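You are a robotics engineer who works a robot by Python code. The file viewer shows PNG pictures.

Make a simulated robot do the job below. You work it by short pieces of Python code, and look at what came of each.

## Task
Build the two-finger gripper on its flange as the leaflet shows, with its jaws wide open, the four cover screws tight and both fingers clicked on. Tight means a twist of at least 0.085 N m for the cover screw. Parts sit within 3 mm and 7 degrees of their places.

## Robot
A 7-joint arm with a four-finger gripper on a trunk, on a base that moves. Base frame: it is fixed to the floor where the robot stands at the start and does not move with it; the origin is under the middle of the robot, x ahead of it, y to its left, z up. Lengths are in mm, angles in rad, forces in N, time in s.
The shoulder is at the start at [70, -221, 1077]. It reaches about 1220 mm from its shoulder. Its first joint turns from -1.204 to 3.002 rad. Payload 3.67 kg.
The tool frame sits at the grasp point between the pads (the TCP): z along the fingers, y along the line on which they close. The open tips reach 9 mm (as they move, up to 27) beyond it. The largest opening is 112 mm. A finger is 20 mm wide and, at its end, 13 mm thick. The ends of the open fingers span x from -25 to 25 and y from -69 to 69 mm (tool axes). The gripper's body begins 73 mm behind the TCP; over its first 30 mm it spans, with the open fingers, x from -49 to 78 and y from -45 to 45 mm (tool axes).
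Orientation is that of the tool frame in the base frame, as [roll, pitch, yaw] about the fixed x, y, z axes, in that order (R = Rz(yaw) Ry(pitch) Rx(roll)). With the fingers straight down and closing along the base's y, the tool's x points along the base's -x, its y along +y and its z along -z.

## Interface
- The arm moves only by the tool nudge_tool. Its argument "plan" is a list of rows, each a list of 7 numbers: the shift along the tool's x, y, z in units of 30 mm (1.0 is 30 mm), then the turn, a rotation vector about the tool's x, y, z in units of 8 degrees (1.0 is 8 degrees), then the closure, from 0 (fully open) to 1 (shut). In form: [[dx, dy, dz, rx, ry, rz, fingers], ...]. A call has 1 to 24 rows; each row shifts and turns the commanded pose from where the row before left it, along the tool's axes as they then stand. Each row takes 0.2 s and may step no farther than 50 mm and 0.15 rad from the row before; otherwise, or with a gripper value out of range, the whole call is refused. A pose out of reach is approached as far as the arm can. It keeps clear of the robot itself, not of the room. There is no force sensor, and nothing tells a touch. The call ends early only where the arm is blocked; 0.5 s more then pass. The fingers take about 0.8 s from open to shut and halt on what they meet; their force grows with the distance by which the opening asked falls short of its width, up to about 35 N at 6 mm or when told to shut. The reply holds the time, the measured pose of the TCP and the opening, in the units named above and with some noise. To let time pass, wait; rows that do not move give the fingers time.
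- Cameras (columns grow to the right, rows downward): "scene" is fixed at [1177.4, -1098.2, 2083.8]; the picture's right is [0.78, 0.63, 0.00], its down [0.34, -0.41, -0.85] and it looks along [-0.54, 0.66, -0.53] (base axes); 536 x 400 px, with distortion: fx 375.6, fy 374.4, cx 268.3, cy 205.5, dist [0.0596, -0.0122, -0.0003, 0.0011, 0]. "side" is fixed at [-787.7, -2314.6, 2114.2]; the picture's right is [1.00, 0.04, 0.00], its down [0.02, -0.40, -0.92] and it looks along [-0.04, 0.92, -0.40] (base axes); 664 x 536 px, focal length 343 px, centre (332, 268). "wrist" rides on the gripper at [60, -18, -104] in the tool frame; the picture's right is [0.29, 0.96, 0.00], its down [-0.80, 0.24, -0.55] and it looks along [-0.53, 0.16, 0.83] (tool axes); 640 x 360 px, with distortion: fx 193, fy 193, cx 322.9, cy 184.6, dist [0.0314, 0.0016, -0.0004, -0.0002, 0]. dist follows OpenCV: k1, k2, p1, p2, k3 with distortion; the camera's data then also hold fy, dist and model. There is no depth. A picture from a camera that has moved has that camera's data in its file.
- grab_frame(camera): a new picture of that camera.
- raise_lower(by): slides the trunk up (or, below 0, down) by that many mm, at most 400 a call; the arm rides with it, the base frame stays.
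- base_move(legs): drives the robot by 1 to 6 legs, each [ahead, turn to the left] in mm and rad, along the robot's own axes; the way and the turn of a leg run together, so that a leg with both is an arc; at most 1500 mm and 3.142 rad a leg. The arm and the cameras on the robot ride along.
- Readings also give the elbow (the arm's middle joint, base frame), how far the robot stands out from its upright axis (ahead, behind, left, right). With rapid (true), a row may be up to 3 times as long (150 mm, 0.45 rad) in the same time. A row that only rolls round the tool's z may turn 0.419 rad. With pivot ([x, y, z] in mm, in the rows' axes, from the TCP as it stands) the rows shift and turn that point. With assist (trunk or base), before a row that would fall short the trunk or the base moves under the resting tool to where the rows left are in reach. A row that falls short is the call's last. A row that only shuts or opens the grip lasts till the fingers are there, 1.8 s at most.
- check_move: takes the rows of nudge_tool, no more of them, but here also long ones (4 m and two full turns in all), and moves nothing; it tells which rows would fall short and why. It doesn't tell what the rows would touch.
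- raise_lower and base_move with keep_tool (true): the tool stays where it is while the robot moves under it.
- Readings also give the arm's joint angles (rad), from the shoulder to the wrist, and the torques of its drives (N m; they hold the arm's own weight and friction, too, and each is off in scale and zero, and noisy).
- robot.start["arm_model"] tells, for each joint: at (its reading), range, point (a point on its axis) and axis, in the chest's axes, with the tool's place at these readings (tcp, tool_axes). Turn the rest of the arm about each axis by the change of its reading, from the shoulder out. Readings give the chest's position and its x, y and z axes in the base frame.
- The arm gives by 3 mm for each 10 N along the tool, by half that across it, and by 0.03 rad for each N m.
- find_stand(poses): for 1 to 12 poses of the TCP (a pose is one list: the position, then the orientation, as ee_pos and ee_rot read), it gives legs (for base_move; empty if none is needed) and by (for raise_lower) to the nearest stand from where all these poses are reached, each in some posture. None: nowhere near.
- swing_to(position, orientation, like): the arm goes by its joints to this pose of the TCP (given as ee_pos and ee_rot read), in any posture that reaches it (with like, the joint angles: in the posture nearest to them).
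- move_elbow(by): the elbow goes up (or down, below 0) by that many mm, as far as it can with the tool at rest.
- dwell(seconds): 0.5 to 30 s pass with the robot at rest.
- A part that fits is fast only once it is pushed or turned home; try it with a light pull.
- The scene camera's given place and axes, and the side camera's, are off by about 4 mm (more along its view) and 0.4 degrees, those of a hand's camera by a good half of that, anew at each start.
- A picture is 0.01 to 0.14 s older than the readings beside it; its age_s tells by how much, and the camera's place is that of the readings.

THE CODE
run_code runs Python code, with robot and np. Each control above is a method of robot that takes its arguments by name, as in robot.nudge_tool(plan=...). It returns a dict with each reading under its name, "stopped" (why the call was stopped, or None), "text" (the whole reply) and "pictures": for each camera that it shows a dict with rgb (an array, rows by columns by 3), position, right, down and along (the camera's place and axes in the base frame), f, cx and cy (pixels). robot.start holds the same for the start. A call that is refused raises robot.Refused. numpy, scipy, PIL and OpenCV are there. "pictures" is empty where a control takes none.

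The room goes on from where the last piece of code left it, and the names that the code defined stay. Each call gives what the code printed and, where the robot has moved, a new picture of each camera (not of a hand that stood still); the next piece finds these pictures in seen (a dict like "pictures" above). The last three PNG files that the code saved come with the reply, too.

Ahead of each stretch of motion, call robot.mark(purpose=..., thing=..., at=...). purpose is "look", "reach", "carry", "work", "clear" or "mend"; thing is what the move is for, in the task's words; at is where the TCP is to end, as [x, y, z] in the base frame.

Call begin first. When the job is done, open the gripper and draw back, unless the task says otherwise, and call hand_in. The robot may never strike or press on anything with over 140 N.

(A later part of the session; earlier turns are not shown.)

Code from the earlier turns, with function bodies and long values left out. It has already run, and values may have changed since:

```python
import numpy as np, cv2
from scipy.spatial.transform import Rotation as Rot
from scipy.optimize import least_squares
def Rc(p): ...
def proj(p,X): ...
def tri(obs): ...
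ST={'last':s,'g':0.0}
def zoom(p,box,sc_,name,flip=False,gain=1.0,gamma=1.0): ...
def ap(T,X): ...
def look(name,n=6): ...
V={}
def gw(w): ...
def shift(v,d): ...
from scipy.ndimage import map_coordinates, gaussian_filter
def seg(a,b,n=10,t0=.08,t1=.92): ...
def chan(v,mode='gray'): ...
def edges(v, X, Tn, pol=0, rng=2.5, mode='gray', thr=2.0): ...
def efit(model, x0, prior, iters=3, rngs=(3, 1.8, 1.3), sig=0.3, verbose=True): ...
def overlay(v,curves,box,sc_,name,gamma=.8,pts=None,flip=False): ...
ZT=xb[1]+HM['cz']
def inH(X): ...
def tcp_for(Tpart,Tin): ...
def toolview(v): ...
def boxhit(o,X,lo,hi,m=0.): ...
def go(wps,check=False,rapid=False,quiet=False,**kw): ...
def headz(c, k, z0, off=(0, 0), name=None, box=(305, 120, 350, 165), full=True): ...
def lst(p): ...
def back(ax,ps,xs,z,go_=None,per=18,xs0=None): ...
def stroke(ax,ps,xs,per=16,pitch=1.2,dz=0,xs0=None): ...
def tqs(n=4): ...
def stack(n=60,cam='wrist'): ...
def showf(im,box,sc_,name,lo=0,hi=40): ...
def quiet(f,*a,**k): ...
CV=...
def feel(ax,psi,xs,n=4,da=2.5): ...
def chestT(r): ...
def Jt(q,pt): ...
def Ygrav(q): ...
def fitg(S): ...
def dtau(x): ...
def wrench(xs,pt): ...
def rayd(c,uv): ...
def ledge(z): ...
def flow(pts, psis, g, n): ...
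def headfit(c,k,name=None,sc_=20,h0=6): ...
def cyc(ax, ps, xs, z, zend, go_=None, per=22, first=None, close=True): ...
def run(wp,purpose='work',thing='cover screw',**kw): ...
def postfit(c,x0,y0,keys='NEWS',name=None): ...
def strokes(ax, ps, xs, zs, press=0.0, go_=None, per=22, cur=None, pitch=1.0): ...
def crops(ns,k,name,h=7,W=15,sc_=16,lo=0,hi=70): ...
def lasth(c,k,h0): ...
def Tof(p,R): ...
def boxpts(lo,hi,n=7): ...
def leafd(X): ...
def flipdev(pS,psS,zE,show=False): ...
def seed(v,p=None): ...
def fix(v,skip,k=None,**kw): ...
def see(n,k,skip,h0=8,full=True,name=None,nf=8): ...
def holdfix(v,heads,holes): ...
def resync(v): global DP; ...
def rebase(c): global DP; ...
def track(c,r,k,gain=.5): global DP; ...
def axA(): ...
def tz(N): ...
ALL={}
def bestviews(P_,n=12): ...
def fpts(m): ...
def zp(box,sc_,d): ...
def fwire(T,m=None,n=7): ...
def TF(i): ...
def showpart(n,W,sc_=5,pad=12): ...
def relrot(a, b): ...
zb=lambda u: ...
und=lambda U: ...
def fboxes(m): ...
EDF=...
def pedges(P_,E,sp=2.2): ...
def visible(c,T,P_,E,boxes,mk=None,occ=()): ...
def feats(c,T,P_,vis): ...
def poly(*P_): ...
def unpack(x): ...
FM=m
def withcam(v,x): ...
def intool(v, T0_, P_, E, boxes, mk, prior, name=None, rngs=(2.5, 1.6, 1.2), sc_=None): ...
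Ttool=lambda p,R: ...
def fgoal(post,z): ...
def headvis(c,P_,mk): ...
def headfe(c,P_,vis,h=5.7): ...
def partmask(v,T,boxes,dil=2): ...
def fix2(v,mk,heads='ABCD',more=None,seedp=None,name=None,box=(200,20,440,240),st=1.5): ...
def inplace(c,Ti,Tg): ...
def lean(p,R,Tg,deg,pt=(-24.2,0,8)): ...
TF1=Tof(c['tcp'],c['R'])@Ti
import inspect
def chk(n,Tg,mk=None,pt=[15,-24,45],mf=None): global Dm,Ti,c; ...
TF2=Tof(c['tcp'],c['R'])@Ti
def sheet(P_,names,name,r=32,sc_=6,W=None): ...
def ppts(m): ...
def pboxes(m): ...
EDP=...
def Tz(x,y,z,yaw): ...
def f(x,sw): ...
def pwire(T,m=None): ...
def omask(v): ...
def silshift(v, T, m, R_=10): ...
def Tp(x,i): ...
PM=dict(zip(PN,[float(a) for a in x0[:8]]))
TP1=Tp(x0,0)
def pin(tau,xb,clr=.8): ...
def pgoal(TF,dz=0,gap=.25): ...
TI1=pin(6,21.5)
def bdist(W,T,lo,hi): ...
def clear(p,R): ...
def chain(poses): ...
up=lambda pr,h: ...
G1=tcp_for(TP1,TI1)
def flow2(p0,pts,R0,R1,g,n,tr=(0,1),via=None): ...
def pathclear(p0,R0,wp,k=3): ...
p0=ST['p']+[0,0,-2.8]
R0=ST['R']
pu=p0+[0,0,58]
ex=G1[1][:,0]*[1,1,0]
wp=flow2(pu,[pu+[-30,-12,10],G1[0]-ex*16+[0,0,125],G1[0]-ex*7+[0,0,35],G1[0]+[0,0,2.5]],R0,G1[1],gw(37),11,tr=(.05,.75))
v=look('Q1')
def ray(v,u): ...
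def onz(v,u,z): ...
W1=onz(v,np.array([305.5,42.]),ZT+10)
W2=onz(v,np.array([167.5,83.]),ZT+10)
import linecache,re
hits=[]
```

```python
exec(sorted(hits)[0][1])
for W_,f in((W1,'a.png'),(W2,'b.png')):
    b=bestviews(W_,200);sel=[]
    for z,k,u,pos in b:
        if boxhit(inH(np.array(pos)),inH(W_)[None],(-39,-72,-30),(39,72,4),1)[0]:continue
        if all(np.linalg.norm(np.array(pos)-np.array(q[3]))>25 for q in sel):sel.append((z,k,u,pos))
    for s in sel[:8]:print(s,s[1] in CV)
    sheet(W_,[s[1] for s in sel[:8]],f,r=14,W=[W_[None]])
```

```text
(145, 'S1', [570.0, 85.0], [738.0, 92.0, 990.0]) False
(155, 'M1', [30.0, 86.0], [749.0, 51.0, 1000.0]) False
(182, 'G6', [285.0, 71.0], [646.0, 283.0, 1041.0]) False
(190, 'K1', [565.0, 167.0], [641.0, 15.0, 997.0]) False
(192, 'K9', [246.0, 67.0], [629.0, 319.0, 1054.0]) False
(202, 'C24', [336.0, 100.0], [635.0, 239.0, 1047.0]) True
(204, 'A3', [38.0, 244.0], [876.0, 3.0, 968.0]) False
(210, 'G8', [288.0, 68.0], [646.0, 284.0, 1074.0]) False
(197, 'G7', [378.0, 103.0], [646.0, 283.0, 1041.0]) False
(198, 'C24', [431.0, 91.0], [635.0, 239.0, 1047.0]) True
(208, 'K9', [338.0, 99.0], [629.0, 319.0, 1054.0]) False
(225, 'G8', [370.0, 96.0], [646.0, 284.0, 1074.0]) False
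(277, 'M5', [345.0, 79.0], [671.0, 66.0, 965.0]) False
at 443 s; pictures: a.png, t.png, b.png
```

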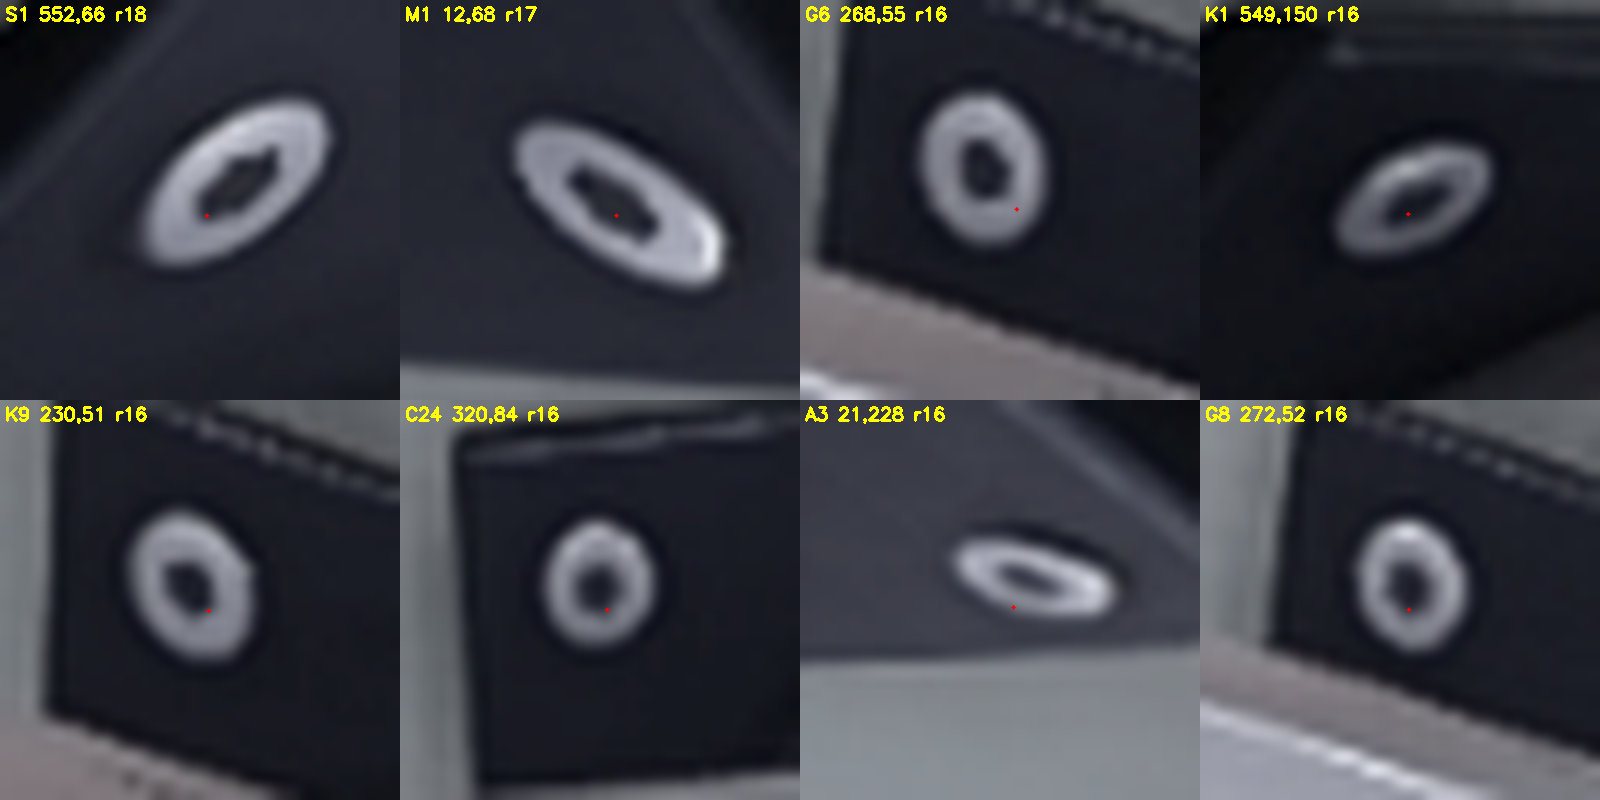

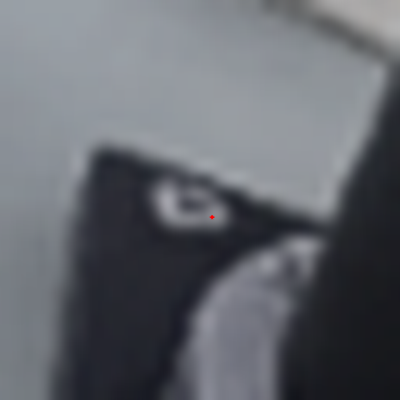

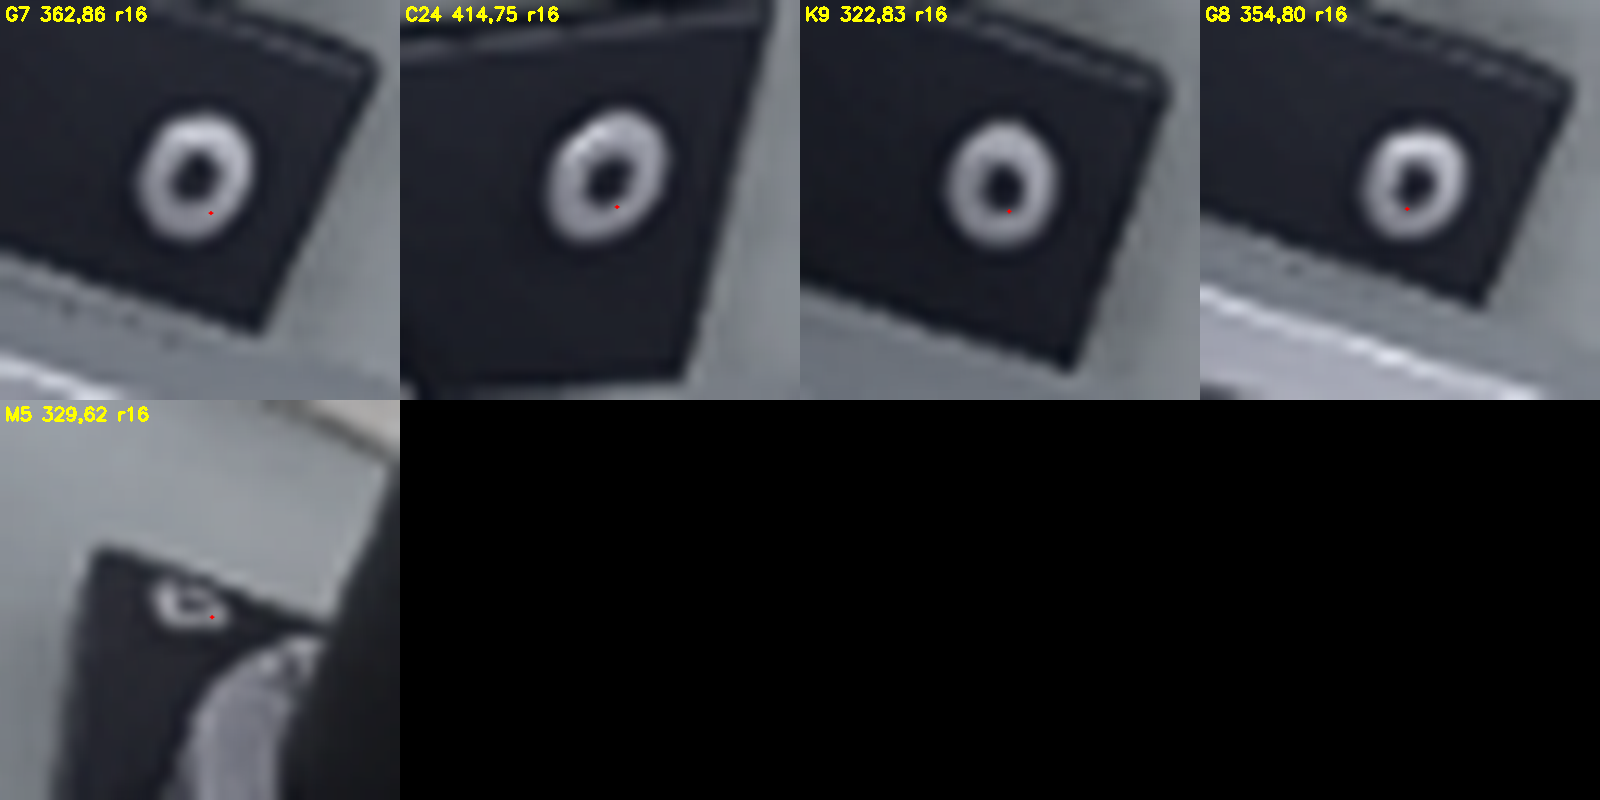

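```python
def ringc(v,W_):
    u=proj(v,W_)[0];g=chan(v)
    x0,y0=int(u[0])-14,int(u[1])-14;s=cv2.resize(g[y0:y0+29,x0:x0+29],None,fx=8,fy=8,interpolation=cv2.INTER_CUBIC)
    m=(s>(np.percentile(s,30)+np.percentile(s,96))/2).astype(np.uint8);cs,_=cv2.findContours(m,cv2.RETR_EXTERNAL,cv2.CHAIN_APPROX_NONE)
    cs=[c_ for c_ in cs if len(c_)>60];c_=min(cs,key=lambda c_:np.linalg.norm(c_[:,0].mean(0)-[108,104]));e=cv2.fitEllipse(c_)
    return np.array([x0,y0])+(np.array(e[0])+.5)/8-.5
X,res=tri([(ALL[k],ringc(ALL[k],W1)) for k in('S1','M1','G6','K1','K9','C24','G8','A3')]);print(X,res);zw=X[2]
for k in('C24','C22','G7','K9','G8'):
    try:
        a,b=[onz(ALL[k],ringc(ALL[k],W_),zw) for W_ in(W1,W2)];print(k,a,b,np.linalg.norm(a-b),inH(a),inH(b))
    except Exception as e:print(k,e)
Wa,Wb=[onz(ALL['C24'],ringc(ALL['C24'],W_),zw) for W_ in(W1,W2)]
v=V['Q1'];ua,ub=ringc(v,W1),ringc(v,W2)
c0=withcam(v,np.r_[silshift(v,TP1,PM),0,0,0])
vis=visible(c0,TP1,ppts(PM),EDP,pboxes(PM))
for wt in(1,0):
    model=lambda x:[e[:4]+('rb',) for e in feats(shift(c0,x),TP1,ppts(PM),vis)]
    pr=lambda x:np.r_[x/[3,3,3,.002,.002,.004],wt*(proj(shift(c0,x),np.array([Wa,Wb]))-[ua,ub]).ravel()/.25]
    x,sd,M=efit(model,np.zeros(6),pr,verbose=False);c=withcam(c0,x);print(wt,c['tcp'],sd[:3],np.degrees(x[3:]),(proj(c,np.array([Wa,Wb]))-[ua,ub]).ravel(),'pad in tool',(np.linalg.inv(Tof(c['tcp'],c['R']))@TP1)[:3,3],'want',TI1[:3,3])
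    if wt:cQ=c
overlay(cQ,[a[1] for a in feats(cQ,TP1,ppts(PM),vis)],(300,95,360,155),14,'a.png',gamma=.7)
```

```text
[672.44 257.08 829.87] [array([-2.7,  1. ]), array([2.8, 2.5]), array([2. , 1.7]), array([-1.1, -0. ]), array([0.6, 0.4]), array([-0.2,  1. ]), array([-0.8,  0.7]), array([0.8, 2.5])]
C24 [671.45 257.14 829.87] [652.64 350.5  829.87] 95.23656328065829 [-38.28 -48.14 -87.61] [-38.18  47.1  -87.61]
C22 [671.28 256.46 829.87] [652.43 350.1  829.87] 95.52399409304162 [-38.58 -48.78 -87.61] [-38.45  46.75 -87.61]
G7 [672.1  254.99 829.87] [652.95 349.42 829.87] 96.35335745496508 [-38.07 -50.38 -87.61] [-38.08  45.97 -87.61]
K9 [672.38 256.46 829.87] [653.17 350.48 829.87] 95.96676538211777 [-37.51 -48.99 -87.61] [-37.66  46.97 -87.61]
G8 [671.47 257.57 829.87] [652.41 351.54 829.87] 95.88313803104579 [-38.18 -47.72 -87.61] [-38.2   48.16 -87.61]
1 [599.37 252.5  876.83] [0.29 0.27 0.22] [ 0.05 -0.02  0.15] [-0.57  0.72 -0.19 -0.18] pad in tool [18.83  0.8  58.75] want [18.52  0.   56.08]
0 [599.3  252.56 876.44] [0.37 0.3  0.83] [-0.04 -0.05 -0.29] [-1.5   0.69 -0.89  1.09] pad in tool [18.89  0.57 58.4 ] want [18.52  0.   56.08]
at 443 s; pictures: a.png
```

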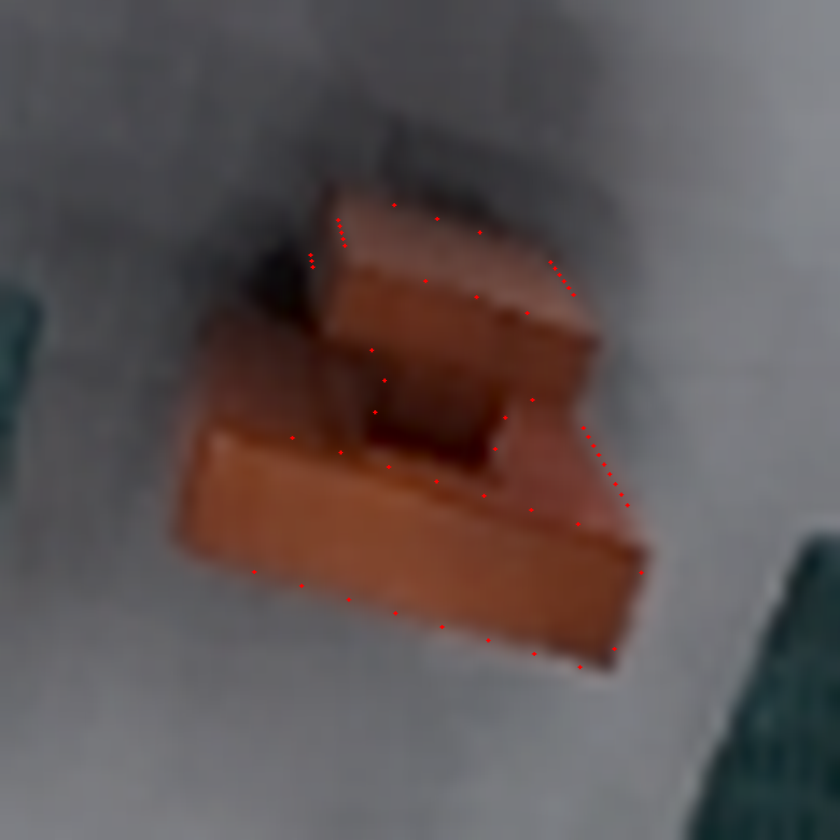

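```python
rebase(cQ)
pg=ST['p']+cQ['R']@np.array([.3,.7,2.7]);print(pg,G1[0])
robot.mark(purpose='reach',thing='pad',at=lst(pg))
r=go([(pg,ST['R'],None),(pg,ST['R'],1.0)])
v=look('Q2')
zoom(v,(260,70,400,200),8,'a.png',gamma=.65)
```

```text
[599.68 251.65 874.17] [599.64 251.68 874.17]
2 rows; err [ 1.32  0.25 -0.17] rot err [ 0.04  0.21 -0.07]
t 443.6 pos [601.  251.9 874. ] rot [3.141, -0.101, -0.344] w 22.1 stop None q [2.002, 0.635, 1.155, 2.299, -1.468, -1.318, -0.667] tq [54.65, -5.66, 8.33, -7.0, -0.11, -0.41, 0.27]
Q2 cam-tcp [601.29 251.72 874.39] yaw 160.24 tilt [ 5.53 -1.94] | -read [ 0.29 -0.18  0.39] | -cmd [1.61 0.07 0.22]
at 444 s; pictures: scene, wrist, side, a.png
```

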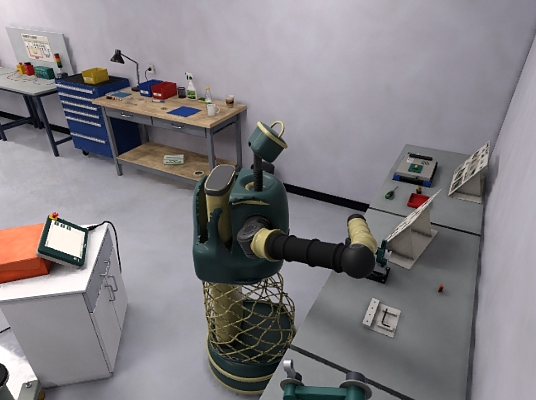

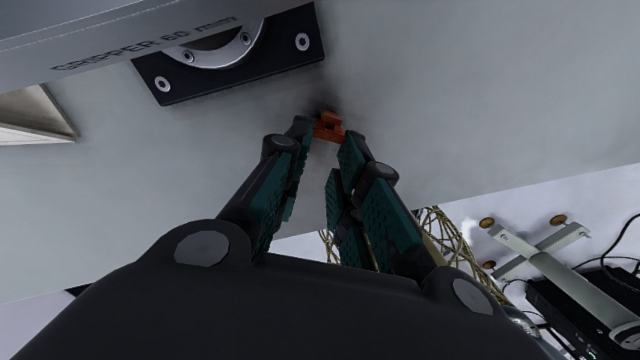

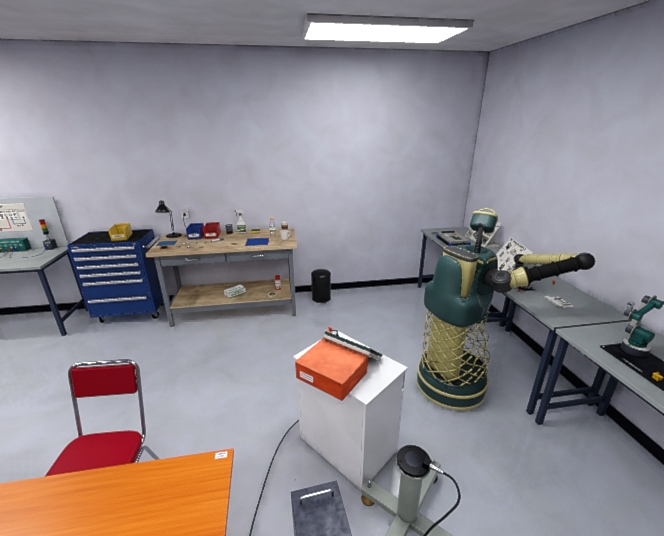

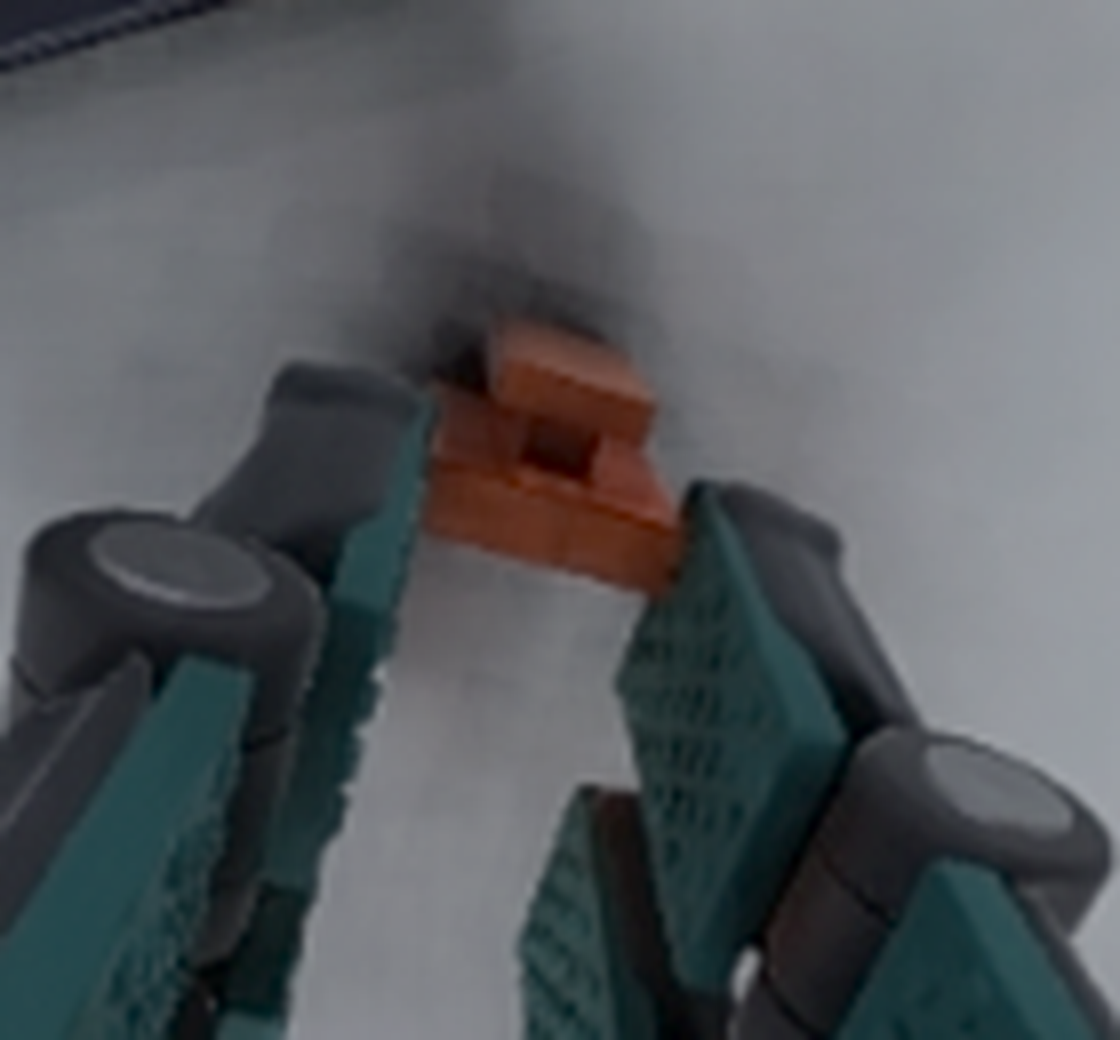

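```python
v=quiet(look,'Q3');print(np.abs(v['rgb'].astype(float)-V['Q2']['rgb'])[100:220,250:420].mean())
ua,ub=ringc(v,W1),ringc(v,W2);c0=seed(v,pg)
s=least_squares(lambda x:np.r_[x/[3,3,3,.002,.002,.003],(proj(shift(c0,x),np.array([Wa,Wb]))-proj(cQ,np.array([Wa,Wb]))+[ringc(V['Q1'],W1),ringc(V['Q1'],W2)]-[ua,ub]).ravel()/.15],np.zeros(6));cQ3=withcam(c0,s.x)
Ti=np.linalg.inv(Tof(cQ3['tcp'],cQ3['R']))@TP1;print(cQ3['tcp'],Ti[:3,3],TI1[:3,3]);TiT=Ti.copy()
overlay(cQ3,pwire(TP1),(300,95,360,155),14,'a.png',gamma=.6)
pH,RH_=tcp_for(pgoal(TF1,PM['RH']+3.5),TI1)
wp=flow2(ST['p'],[G1[0]-ex*2+[0,0,14],G1[0]-ex*10+[0,0,80],np.array([625,270,1045.]),pH+[-22,-8,12],pH],ST['R'],RH_,None,11,tr=(.3,.95))
pathclear(ST['p'],ST['R'],wp)
print([round(float(min(bdist(ap(Tof(w[0],w[1])@TI1,np.vstack([boxpts(lo,hi,3) for lo,hi in pboxes(PM)])),T,lo,hi) for T in(TF1,TF2) for lo,hi in fboxes(FM)))) for w in wp])
```

```text
3.398496732026144
[599.64 250.92 874.16] [18.39 -0.66 55.99] [18.52  0.   56.08]
[598. 252. 890.] 16 0.0 {'cam': [15, 51, 162], 'body': [42, 32, 154], 'fing': [57, 28, 145]}
[594. 253. 913.] 23 0.0 {'cam': [26, 69, 164], 'body': [44, 50, 158], 'fing': [57, 30, 147]}
[591. 254. 939.] 27 0.0 {'cam': [41, 93, 167], 'body': [48, 74, 163], 'fing': [58, 33, 152]}
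[591. 256. 966.] 27 0.1 {'cam': [63, 120, 174], 'body': [59, 100, 169], 'fing': [58, 34, 156]}
[598. 259. 997.] 32 0.14 {'cam': [88, 148, 184], 'body': [76, 127, 176], 'fing': [54, 38, 157]}
[ 610.  264. 1026.] 32 0.14 {'cam': [115, 178, 193], 'body': [98, 156, 177], 'fing': [41, 57, 153]}
[ 624.  270. 1044.] 24 0.14 {'cam': [139, 203, 199], 'body': [120, 177, 165], 'fing': [37, 79, 145]}
[ 642.  280. 1054.] 23 0.14 {'cam': [155, 219, 194], 'body': [131, 188, 143], 'fing': [36, 90, 130]}
[ 665.  294. 1060.] 27 0.14 {'cam': [164, 228, 181], 'body': [132, 196, 115], 'fing': [37, 98, 112]}
[ 684.  303. 1060.] 21 0.14 {'cam': [168, 232, 173], 'body': [136, 200, 93], 'fing': [39, 102, 101]}
[ 699.  308. 1049.] 19 0.06 {'cam': [159, 221, 162], 'body': [125, 189, 75], 'fing': [28, 91, 94]}
[92, 82, 77, 77, 72, 62, 50, 34, 18, 14, 3]
at 444 s; pictures: a.png
```

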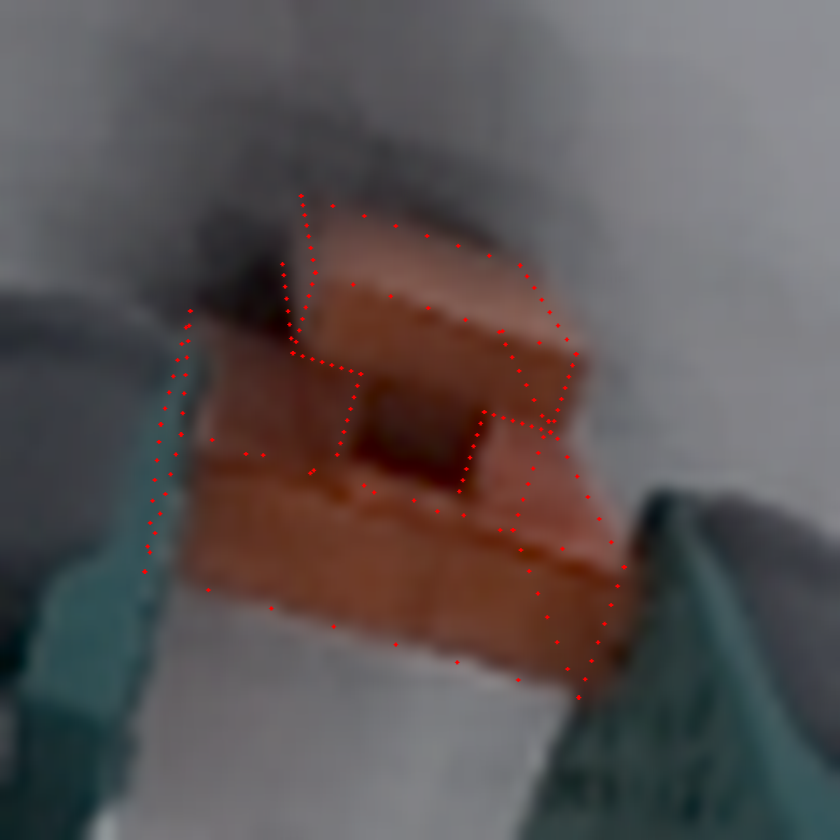

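```python
robot.mark(purpose='carry',thing='pad',at=lst(pH))
r=go(wp,astep=.145,step=45)
v=look('Q4',10)
zoom(v,(260,60,400,200),8,'a.png',gamma=.65)
```

```text
11 rows; err [ 2.26 -0.73  1.22] rot err [-0.05  0.19  0.37]
t 446.3 pos [ 701.6  307.2 1050.5] rot [-3.138, -0.109, -1.359] w 22.1 stop None q [2.213, 0.576, 1.175, 1.916, -1.08, -1.503, -0.045] tq [58.51, -6.71, 9.24, -14.79, -0.2, -0.38, 0.18]
Q4 cam-tcp [ 701.65  307.29 1049.36] yaw 101.99 tilt [ 1.62 -6.06] | -read [ 0.05  0.09 -1.14] | -cmd [ 2.31 -0.63  0.08]
at 446 s; pictures: scene, wrist, side, a.png
```

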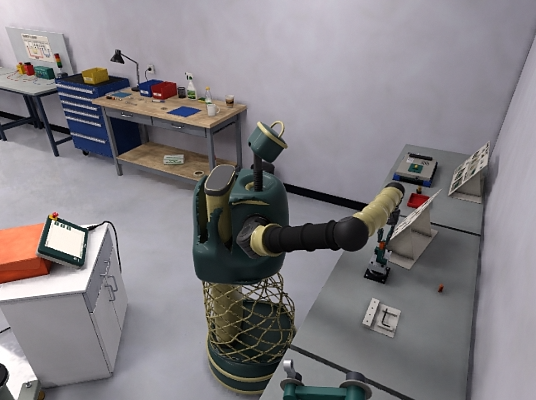

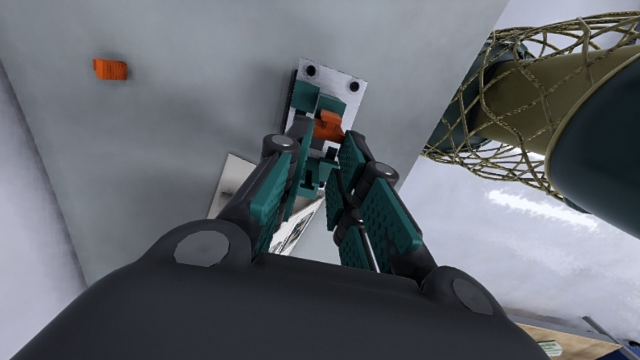

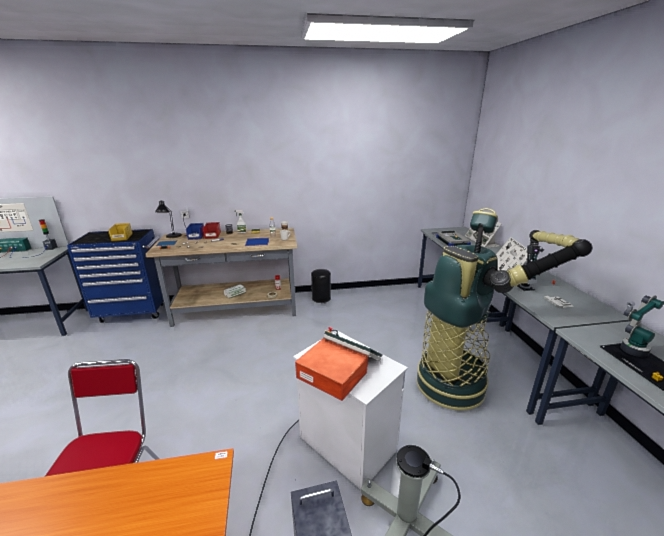

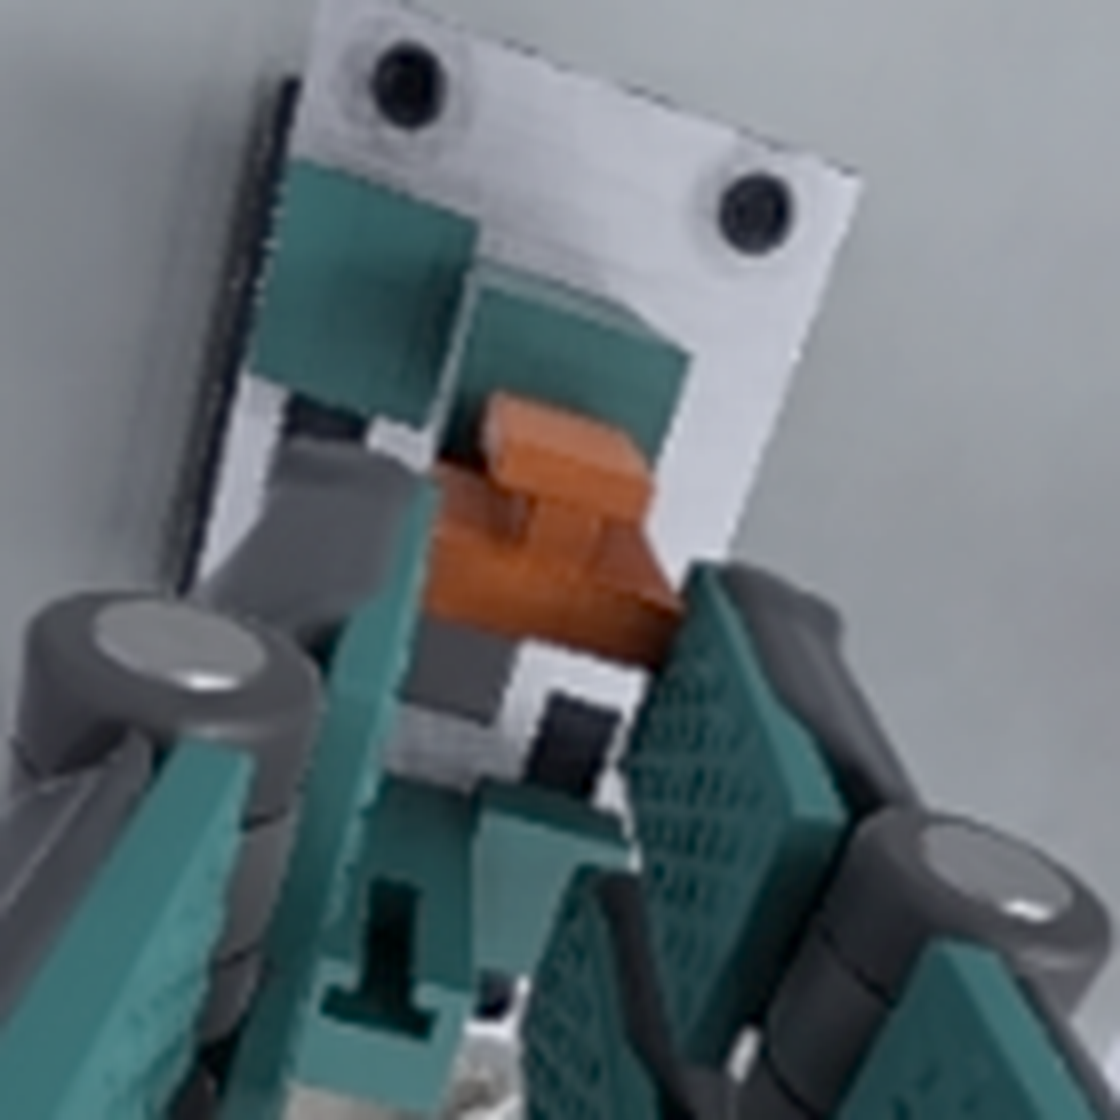

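```python
def pm_(box,sc_,polys):
    mk=np.zeros((360,640),np.uint8)
    for P_ in polys:cv2.fillPoly(mk,[np.round(np.array(box)+np.array(P_)/sc_-.5).astype(np.int32)],1)
    return mk
HM=pm_((260,60),8,[[(270,430),(380,440),(450,480),(425,620),(385,780),(290,1100),(250,1400),(-600,1400),(-600,900),(0,600),(190,580),(260,490)],
   [(685,555),(760,560),(850,615),(930,800),(1120,860),(1800,1400),(480,1400),(515,1020),(575,865),(640,860),(615,770),(680,620)]]);HM[225:]=1
v=V['Q4'];c0=seed(v,ST['p']+[.5,0,0])
Tpad=Tof(c0['tcp'],c0['R'])@TI1
MK=np.maximum.reduce([cv2.dilate(HM,np.ones((3,3),np.uint8)),partmask(c0,Tpad,pboxes(PM)),partmask(c0,TF1,fboxes(FM)),partmask(c0,TF2,fboxes(FM))])
c=fix2(v,MK,seedp=ST['p']+[.5,0,0],name='a.png',box=(260,40,400,220))
def fwire2(T):
    P_=fpts(FM);return [ap(T,seg(P_[e.split()[0]],P_[e.split()[1]],10,0,1)[0]) for e in EDF]
overlay(c,fwire2(TF1)+pwire(Tof(c['tcp'],c['R'])@TI1)+fwire2(TF2),(285,75,365,200),10,'b.png',gamma=.7)
```

```text
tcp [ 699.72  306.08 1048.85] yaw 102.06 tilt [ 1.63 -6.06] tcp-cmd [ 0.38 -1.84 -0.44] sd [0.35 0.35 0.36] n 126
at 446 s; pictures: a.png, b.png
```

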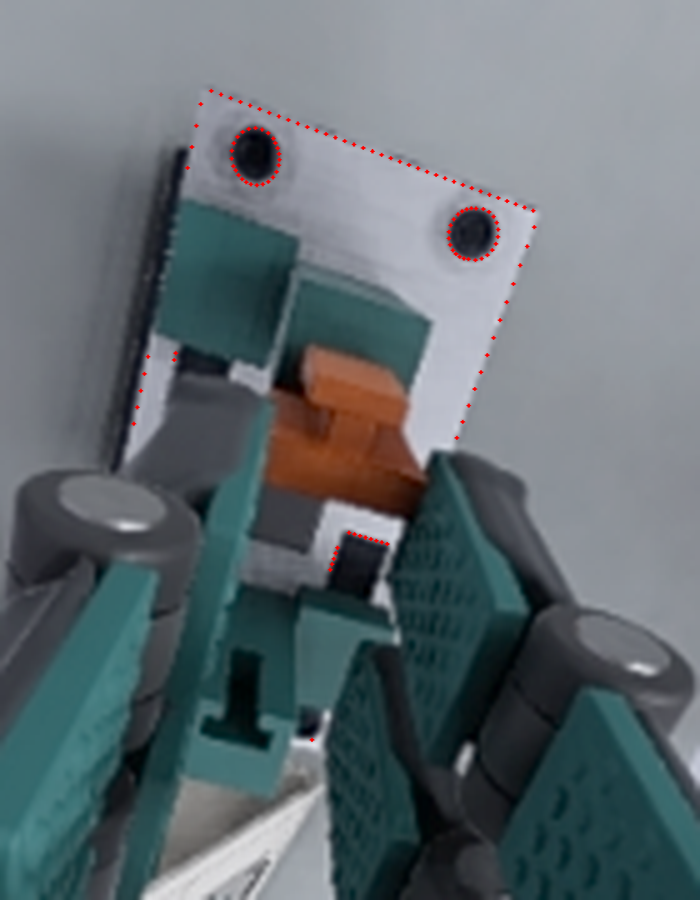

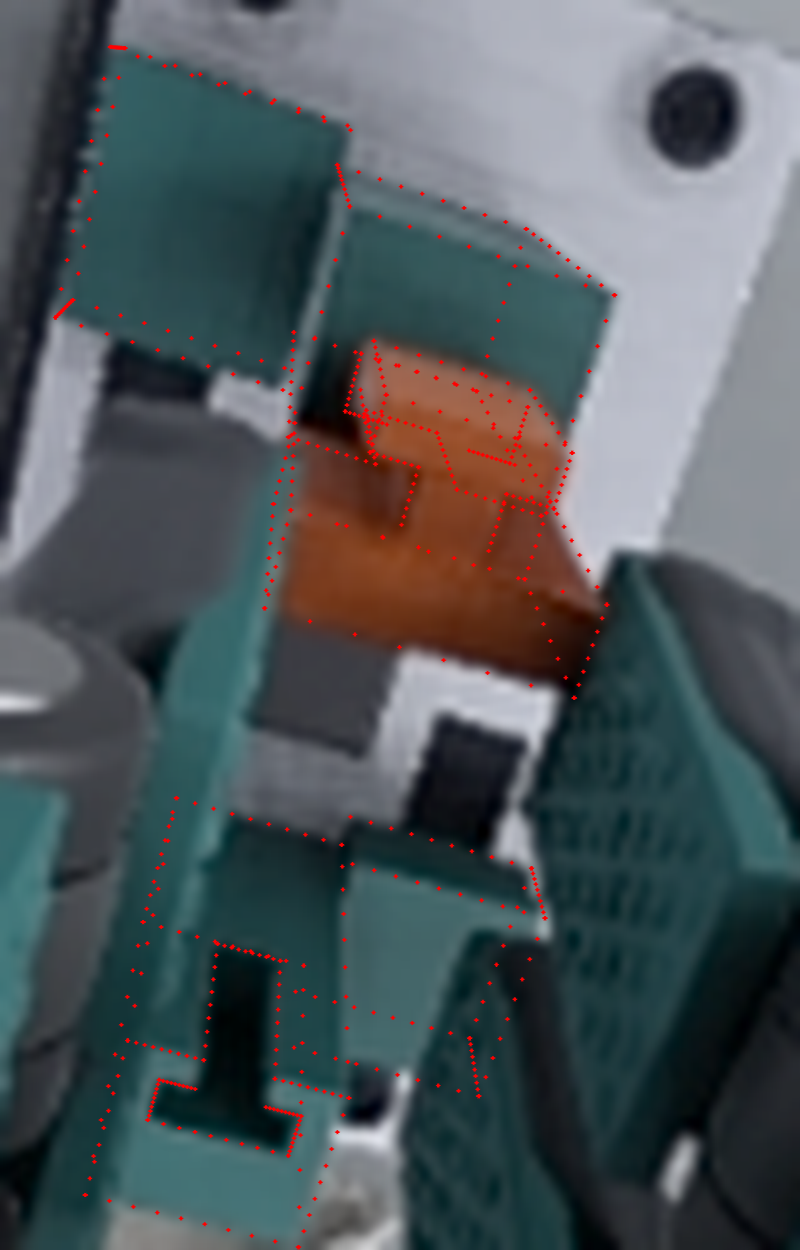

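```python
edges_old=edges if 'edges_old' not in globals() else edges_old
def edges(v,X,Tn,pol=0,rng=2.5,mode='gray',thr=2.):
    if mode!='rgb':return edges_old(v,X,Tn,pol,rng,mode,thr)
    im=v['rgb'].astype(float);uv=proj(v,X);t=proj(v,X+Tn*.1)-uv;t/=np.linalg.norm(t,axis=1,keepdims=True);n=np.c_[-t[:,1],t[:,0]]
    s_=np.arange(-rng-1,rng+1.01,.1);out=[];st=[]
    for i in range(len(uv)):
        G=[]
        for ch in range(3):
            pr=0
            for o in(-.6,0,.6):
                q=uv[i]+t[i]*o+s_[:,None]*n[i];pr=pr+map_coordinates(im[...,ch],[q[:,1],q[:,0]],order=3,prefilter=False,mode='nearest')/3
            G.append(np.gradient(pr,.1))
        g=np.sqrt((np.array(G)**2).mean(0))[10:-10];k=np.argmax(g);ok=0<k<len(g)-1 and g[k]>thr;d=s_[10+k]
        if ok:d+=.1*.5*(g[k-1]-g[k+1])/(g[k-1]-2*g[k]+g[k+1]-1e-9)
        out.append(uv[i]+d*n[i]);st.append(g[k] if ok else 0)
    return np.array(out),n,np.array(st)
def fitpart(c,T0_,P_,E,boxes,mk,prior,occ=(),pivot=(0,0,0),mode='rgb',rngs=(1.8,1.3,1.1),tag=''):
    # shift and turn in the part's own axes, turning about pivot
    pv=np.array(pivot,float)
    def T_(x):
        Q=Rot.from_rotvec(x[3:]).as_matrix();return T0_@Tof(x[:3]+pv-Q@pv,Q)
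    x=np.zeros(6)
    for it in range(2):
        vi=visible(c,T_(x),P_,E,boxes,mk,occ);model=lambda x:[e[:4]+(mode,) for e in feats(c,T_(x),P_,vi)]
        x,sd,M=efit(model,x,lambda x:x/prior,rngs=rngs,verbose=False)
    res=[(e[0].replace(' ','-'),int((m_[2]>0).sum()),round(float((((proj(c,a[1])-m_[0])*m_[1]).sum(1)[m_[2]>0]).mean()),2) if (m_[2]>0).any() else None) for e,a,m_ in zip(vi,model(x),M)]
    print(tag,'d',x[:3].round(2),np.degrees(x[3:]).round(2),'sd',sd[:3].round(2),np.degrees(sd[3:]).round(2),res)
    return T_(x),[a[1] for a in model(x)],np.vstack([m_[0][m_[2]>0] for m_ in M])
def pair(c,TF,Ti_,mk,name='a.png',box=(295,80,360,150),mode='rgb',pp=(.6,.6,.3,.02,.015,.02)):
    Tt=Tof(c['tcp'],c['R'])
    Tp_,W,u=fitpart(c,Tt@Ti_,ppts(PM),EDP,pboxes(PM),mk,np.array(pp),occ=[(TF,lo,hi) for lo,hi in fboxes(FM)] if (np.linalg.inv(TF)@Tt@Ti_)[2,3]<FM['H'] else (),pivot=(0,-3,31),mode=mode,tag='pad')
    Tf_,W2,u2=fitpart(c,TF,fpts(FM),EDF,fboxes(FM),mk,np.array([.7,1,.15,.003,.003,.01]),occ=[(Tp_,lo,hi) for lo,hi in pboxes(PM)],pivot=(0,0,69),mode=mode,tag='finger')
    Dm=np.linalg.inv(pgoal(Tf_))@Tp_;print('pad from its seat',Dm[:3,3].round(2),'head bottom',(ap(Dm,np.array([0,5.6,0.]))[0]-[0,5.6,0]).round(2),'deg',np.degrees(Rot.from_matrix(Dm[:3,:3]).as_rotvec()).round(2))
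    overlay(c,W+W2,box,14,name,gamma=.7,pts=np.vstack([u,u2]));return np.linalg.inv(Tt)@Tp_,Tf_,Dm
Tia,Tfa,Dm=pair(c,TF1,TI1,HM)
Tib,Tfb,Dmb=pair(c,TF1,TI1,HM,name='b.png',mode='gray')
```

```text
pad d [-0.03 -0.11 -0.01] [ 0.24  0.45 -0.2 ] sd [0.13 0.07 0.28] [0.25 0.37 0.42] [('Tfl-Tfr', 8, 0.03), ('Tbr-Tbl', 5, 0.03), ('Tbr-Bbr', 8, 0.1), ('Tbl-Bbl', 3, 0.04), ('Hbl-Hbr', 4, -0.12), ('Hbl-Gbl', 0, None), ('Hbr-Gbr', 6, -0.21), ('Hfl-Gfl', 3, 0.14), ('Gbl-Gbr', 3, -0.1), ('Sfl-Sbl', 2, -0.73), ('Sfr-Sbr', 2, 0.05), ('Hfl-Sbl', 1, 0.28), ('Hfr-Sbr', 1, -0.39)]
finger d [-0.8   0.15 -0.02] [-0.01 -0.3   0.72] sd [0.15 0.08 0.15] [0.09 0.14 0.25] [('Tfr-Tbr', 0, None), ('Tbr-Tbl', 6, -0.03), ('Tbl-Tfl', 3, -0.53), ('Tbr-Bbr', 4, -0.09), ('Tbl-Bbl', 2, 0.64), ('Bbr-Bbl', 7, -0.02), ('Ffl-Ffr', 8, -0.1), ('Ffl-Fbl', 9, -0.15)]
pad from its seat [ 0.41  1.78 30.82] head bottom [ 0.47  1.78 30.85] deg [ 0.3   0.68 -0.62]
pad d [ 0.03 -0.02 -0.04] [ 0.08  0.7  -0.79] sd [0.13 0.08 0.28] [0.25 0.36 0.39] [('Tfl-Tfr', 8, 0.06), ('Tbr-Tbl', 6, -0.08), ('Tbr-Bbr', 8, 0.07), ('Tbl-Bbl', 4, 0.05), ('Hbl-Hbr', 4, -0.28), ('Hbl-Gbl', 2, -0.27), ('Hbr-Gbr', 6, -0.2), ('Hfl-Gfl', 4, 0.24), ('Gbl-Gbr', 3, -0.12), ('Sfl-Sbl', 2, -0.59), ('Sfr-Sbr', 2, 0.18), ('Hfl-Sbl', 1, 0.1), ('Hfr-Sbr', 1, -0.33)]
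finger d [-0.81  0.15 -0.02] [-0.01 -0.3   0.72] sd [0.15 0.08 0.15] [0.09 0.14 0.25] [('Tfr-Tbr', 0, None), ('Tbr-Tbl', 6, -0.03), ('Tbl-Tfl', 3, -0.52), ('Tbr-Bbr', 4, -0.09), ('Tbl-Bbl', 2, 0.63), ('Bbr-Bbl', 7, -0.02), ('Ffl-Ffr', 8, -0.1), ('Ffl-Fbl', 9, -0.16)]
pad from its seat [ 0.38  1.78 30.78] head bottom [ 0.5   1.78 30.79] deg [ 0.13  0.93 -1.21]
at 446 s; pictures: a.png, b.png
```

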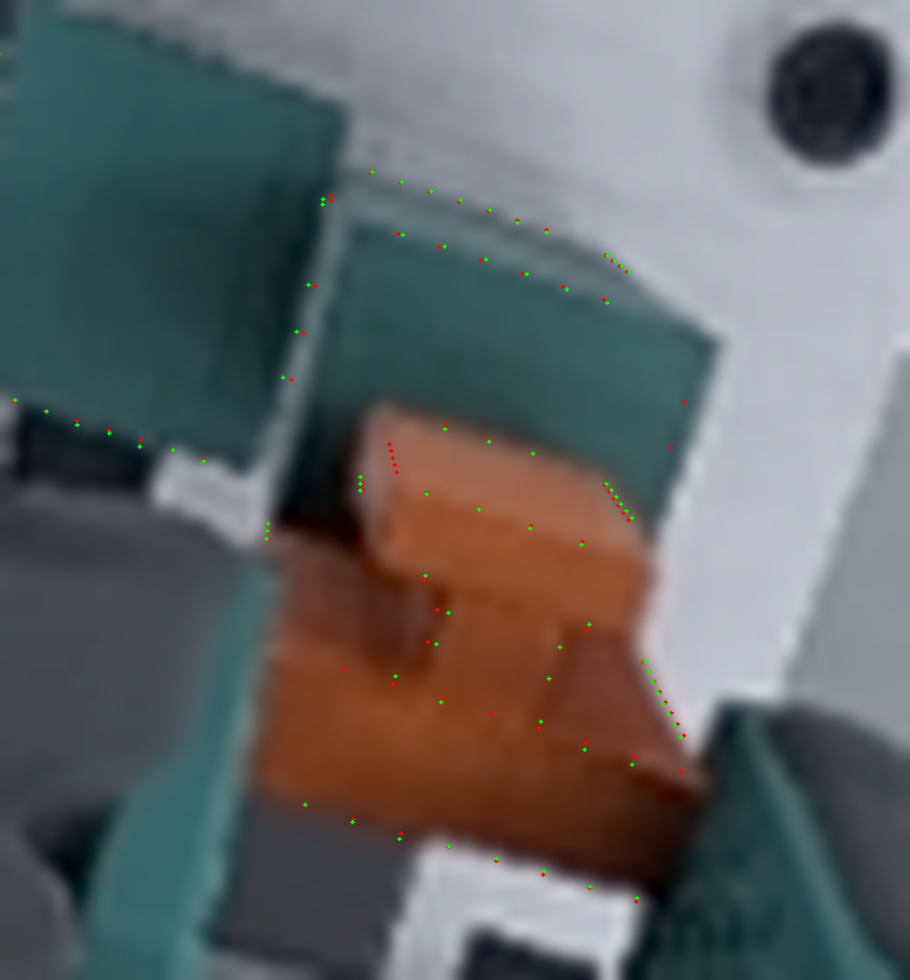

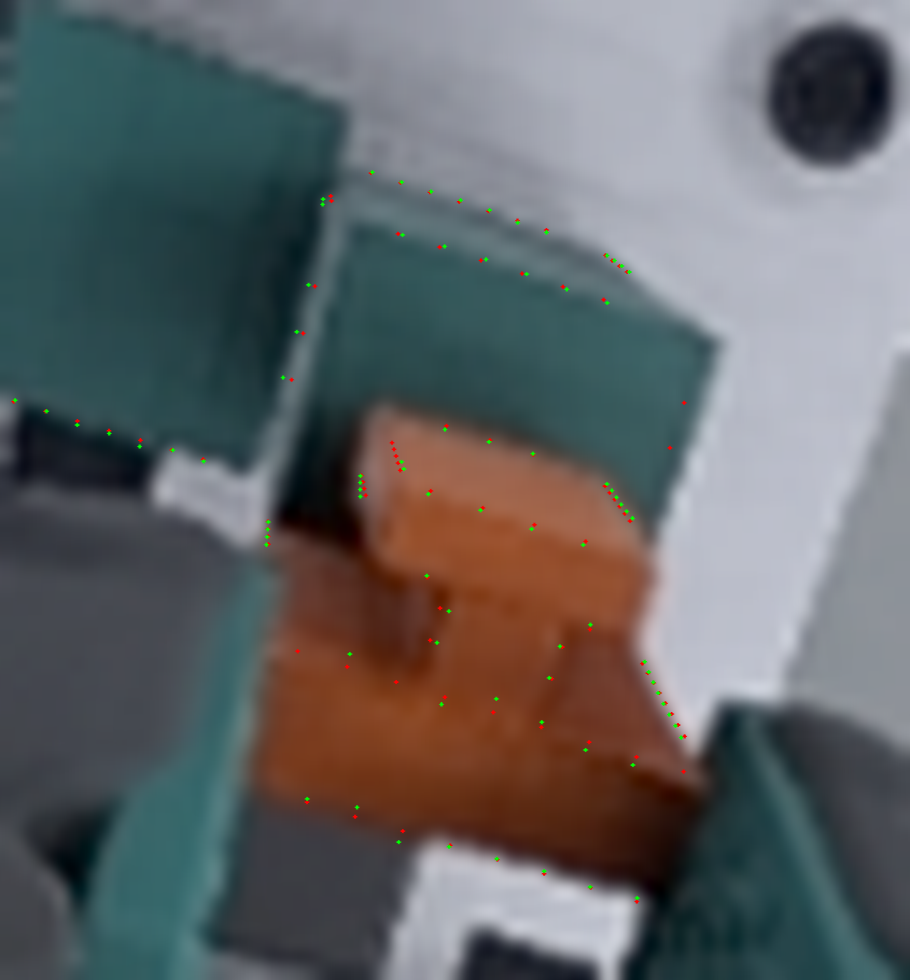

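```python
EF2=[e for e in EDF if e not in('Tbl Tfl','Tbl Bbl','Tfl Bfl')]
def pair(c,TF,Ti_,mk,name='a.png',box=(285,72,360,150),mode='rgb',pp=(.6,.6,.3,.02,.015,.02),E=None):
    Tt=Tof(c['tcp'],c['R'])
    Tp_,W,u=fitpart(c,Tt@Ti_,ppts(PM),EDP,pboxes(PM),mk,np.array(pp),occ=[(TF,lo,hi) for lo,hi in fboxes(FM)] if (np.linalg.inv(TF)@Tt@Ti_)[2,3]<FM['H'] else (),pivot=(0,-3,31),mode=mode,tag='pad')
    Tf_,W2,u2=fitpart(c,TF,fpts(FM),E or EF2,fboxes(FM),mk,np.array([.7,1,.15,.003,.003,.01]),occ=[(Tp_,np.array(lo)+.6,np.array(hi)-.6) for lo,hi in pboxes(PM)],pivot=(0,0,69),mode='gray',tag='finger')
    Dm=np.linalg.inv(pgoal(Tf_))@Tp_;print('pad from its seat',Dm[:3,3].round(2),'head bottom',(ap(Dm,np.array([0,5.6,0.]))[0]-[0,5.6,0]).round(2),'deg',np.degrees(Rot.from_matrix(Dm[:3,:3]).as_rotvec()).round(2))
    overlay(c,W+W2,box,13,name,gamma=.7,pts=np.vstack([u,u2]));return np.linalg.inv(Tt)@Tp_,Tf_,Dm
Tia,Tfa,Dm=pair(c,TF1,TI1,HM)
print('top centre in H',inH(ap(Tfa,np.array([0,0,69.]))),inH(ap(TF1,np.array([0,0,69.]))))
for k in('F12','F17'):
    T_,W,u=fitpart(CV[k],TF1,fpts(FM),EDF,fboxes(FM),None,np.array([.7,1,.3,.005,.005,.01]),pivot=(0,0,69),tag=k);print(inH(ap(T_,np.array([0,0,69.]))))
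# finger 2 as seen now
T2_,W,u=fitpart(c,TF2,fpts(FM),EDF,fboxes(FM),cv2.dilate(HM,np.ones((3,3),np.uint8)),np.array([.7,1,.3,.005,.005,.01]),pivot=(0,0,69),tag='f2');print(inH(ap(T2_,np.array([0,0,69.]))),inH(ap(TF2,np.array([0,0,69.]))))
zoom(v,(300,85,355,140),18,'b.png',gamma=.55,gain=1.2)
```

```text
pad d [-0.03 -0.11 -0.01] [ 0.24  0.45 -0.2 ] sd [0.13 0.07 0.28] [0.25 0.37 0.42] [('Tfl-Tfr', 8, 0.03), ('Tbr-Tbl', 5, 0.03), ('Tbr-Bbr', 8, 0.1), ('Tbl-Bbl', 3, 0.04), ('Hbl-Hbr', 4, -0.12), ('Hbl-Gbl', 0, None), ('Hbr-Gbr', 6, -0.21), ('Hfl-Gfl', 3, 0.14), ('Gbl-Gbr', 3, -0.1), ('Sfl-Sbl', 2, -0.73), ('Sfr-Sbr', 2, 0.05), ('Hfl-Sbl', 1, 0.28), ('Hfr-Sbr', 1, -0.39)]
finger d [0.01 0.15 0.07] [-0.04  0.24  0.43] sd [0.14 0.08 0.15] [0.09 0.14 0.25] [('Tfr-Tbr', 3, -0.35), ('Tbr-Tbl', 7, -0.03), ('Tbr-Bbr', 4, -0.06), ('Bbr-Bbl', 8, -0.05), ('Ffl-Ffr', 9, -0.14), ('Ffl-Fbl', 9, 0.14)]
pad from its seat [-0.39  1.79 30.73] head bottom [-0.36  1.79 30.76] deg [ 0.33  0.14 -0.32]
top centre in H [ -0.26 -37.49  74.58] [ -0.26 -37.34  74.51]
F12 d [ 0.21 -0.62  0.1 ] [-0.09 -0.02  0.19] sd [0.07 0.05 0.23] [0.05 0.12 0.1 ] [('Tfl-Sl', 1, 0.26), ('Sr-Tfr', 3, 0.25), ('Tfr-Tbr', 2, 0.29), ('Tfl-Bfl', 7, 0.01), ('Tfr-Bfr', 14, -0.08), ('Bfl-Bfr', 9, 0.01), ('Ffl-Ffr', 6, 0.13), ('Ffl-Fbl', 2, 0.88), ('Gfl-Gfr', 9, 0.04), ('Ffl-Gfl', 2, 0.76), ('Sl-Zl', 12, -0.02), ('Sr-Zr', 12, 0.28), ('Zl-Zr', 3, -0.19), ('Hfr-Lr', 1, -0.03)]
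[ -0.47 -36.72  74.61]
F17 d [ 0.25 -0.52 -0.52] [-0.08 -0.3   0.27] sd [0.1  0.07 0.24] [0.06 0.12 0.1 ] [('Sr-Tfr', 1, 0.11), ('Tfl-Bfl', 3, -0.15), ('Tfr-Bfr', 14, -0.17), ('Bfl-Bfr', 9, -0.06), ('Ffl-Ffr', 5, 0.19), ('Gfl-Gfr', 10, -0.04), ('Ffl-Gfl', 6, 0.28), ('Sl-Zl', 3, -0.14), ('Sr-Zr', 8, 0.22), ('Zl-Zr', 3, -0.33)]
[ -0.5  -36.83  73.99]
f2 d [0.53 0.03 0.04] [-0.24  0.03  0.21] sd [0.1  0.18 0.29] [0.15 0.21 0.34] [('Tfl-Sl', 1, -0.07), ('Tbr-Tbl', 6, -0.14), ('Tbl-Tfl', 4, -0.11), ('Tfl-Bfl', 9, -0.1), ('Bfl-Bfr', 4, -0.13), ('Ffl-Ffr', 8, -0.04), ('Fbl-Fbr', 1, -0.19), ('Gfl-Gfr', 9, 0.08), ('Sl-Zl', 9, 0.25), ('Sr-Zr', 6, -0.3), ('Zl-Zr', 1, 0.09), ('Hbl-Hbr', 4, -0.04), ('Hfl-Ll', 1, -0.11), ('Hfr-Lr', 1, 0.16)]
[-0.18 35.97 74.48] [-0.71 35.94 74.43]
at 446 s; pictures: a.png, b.png
```

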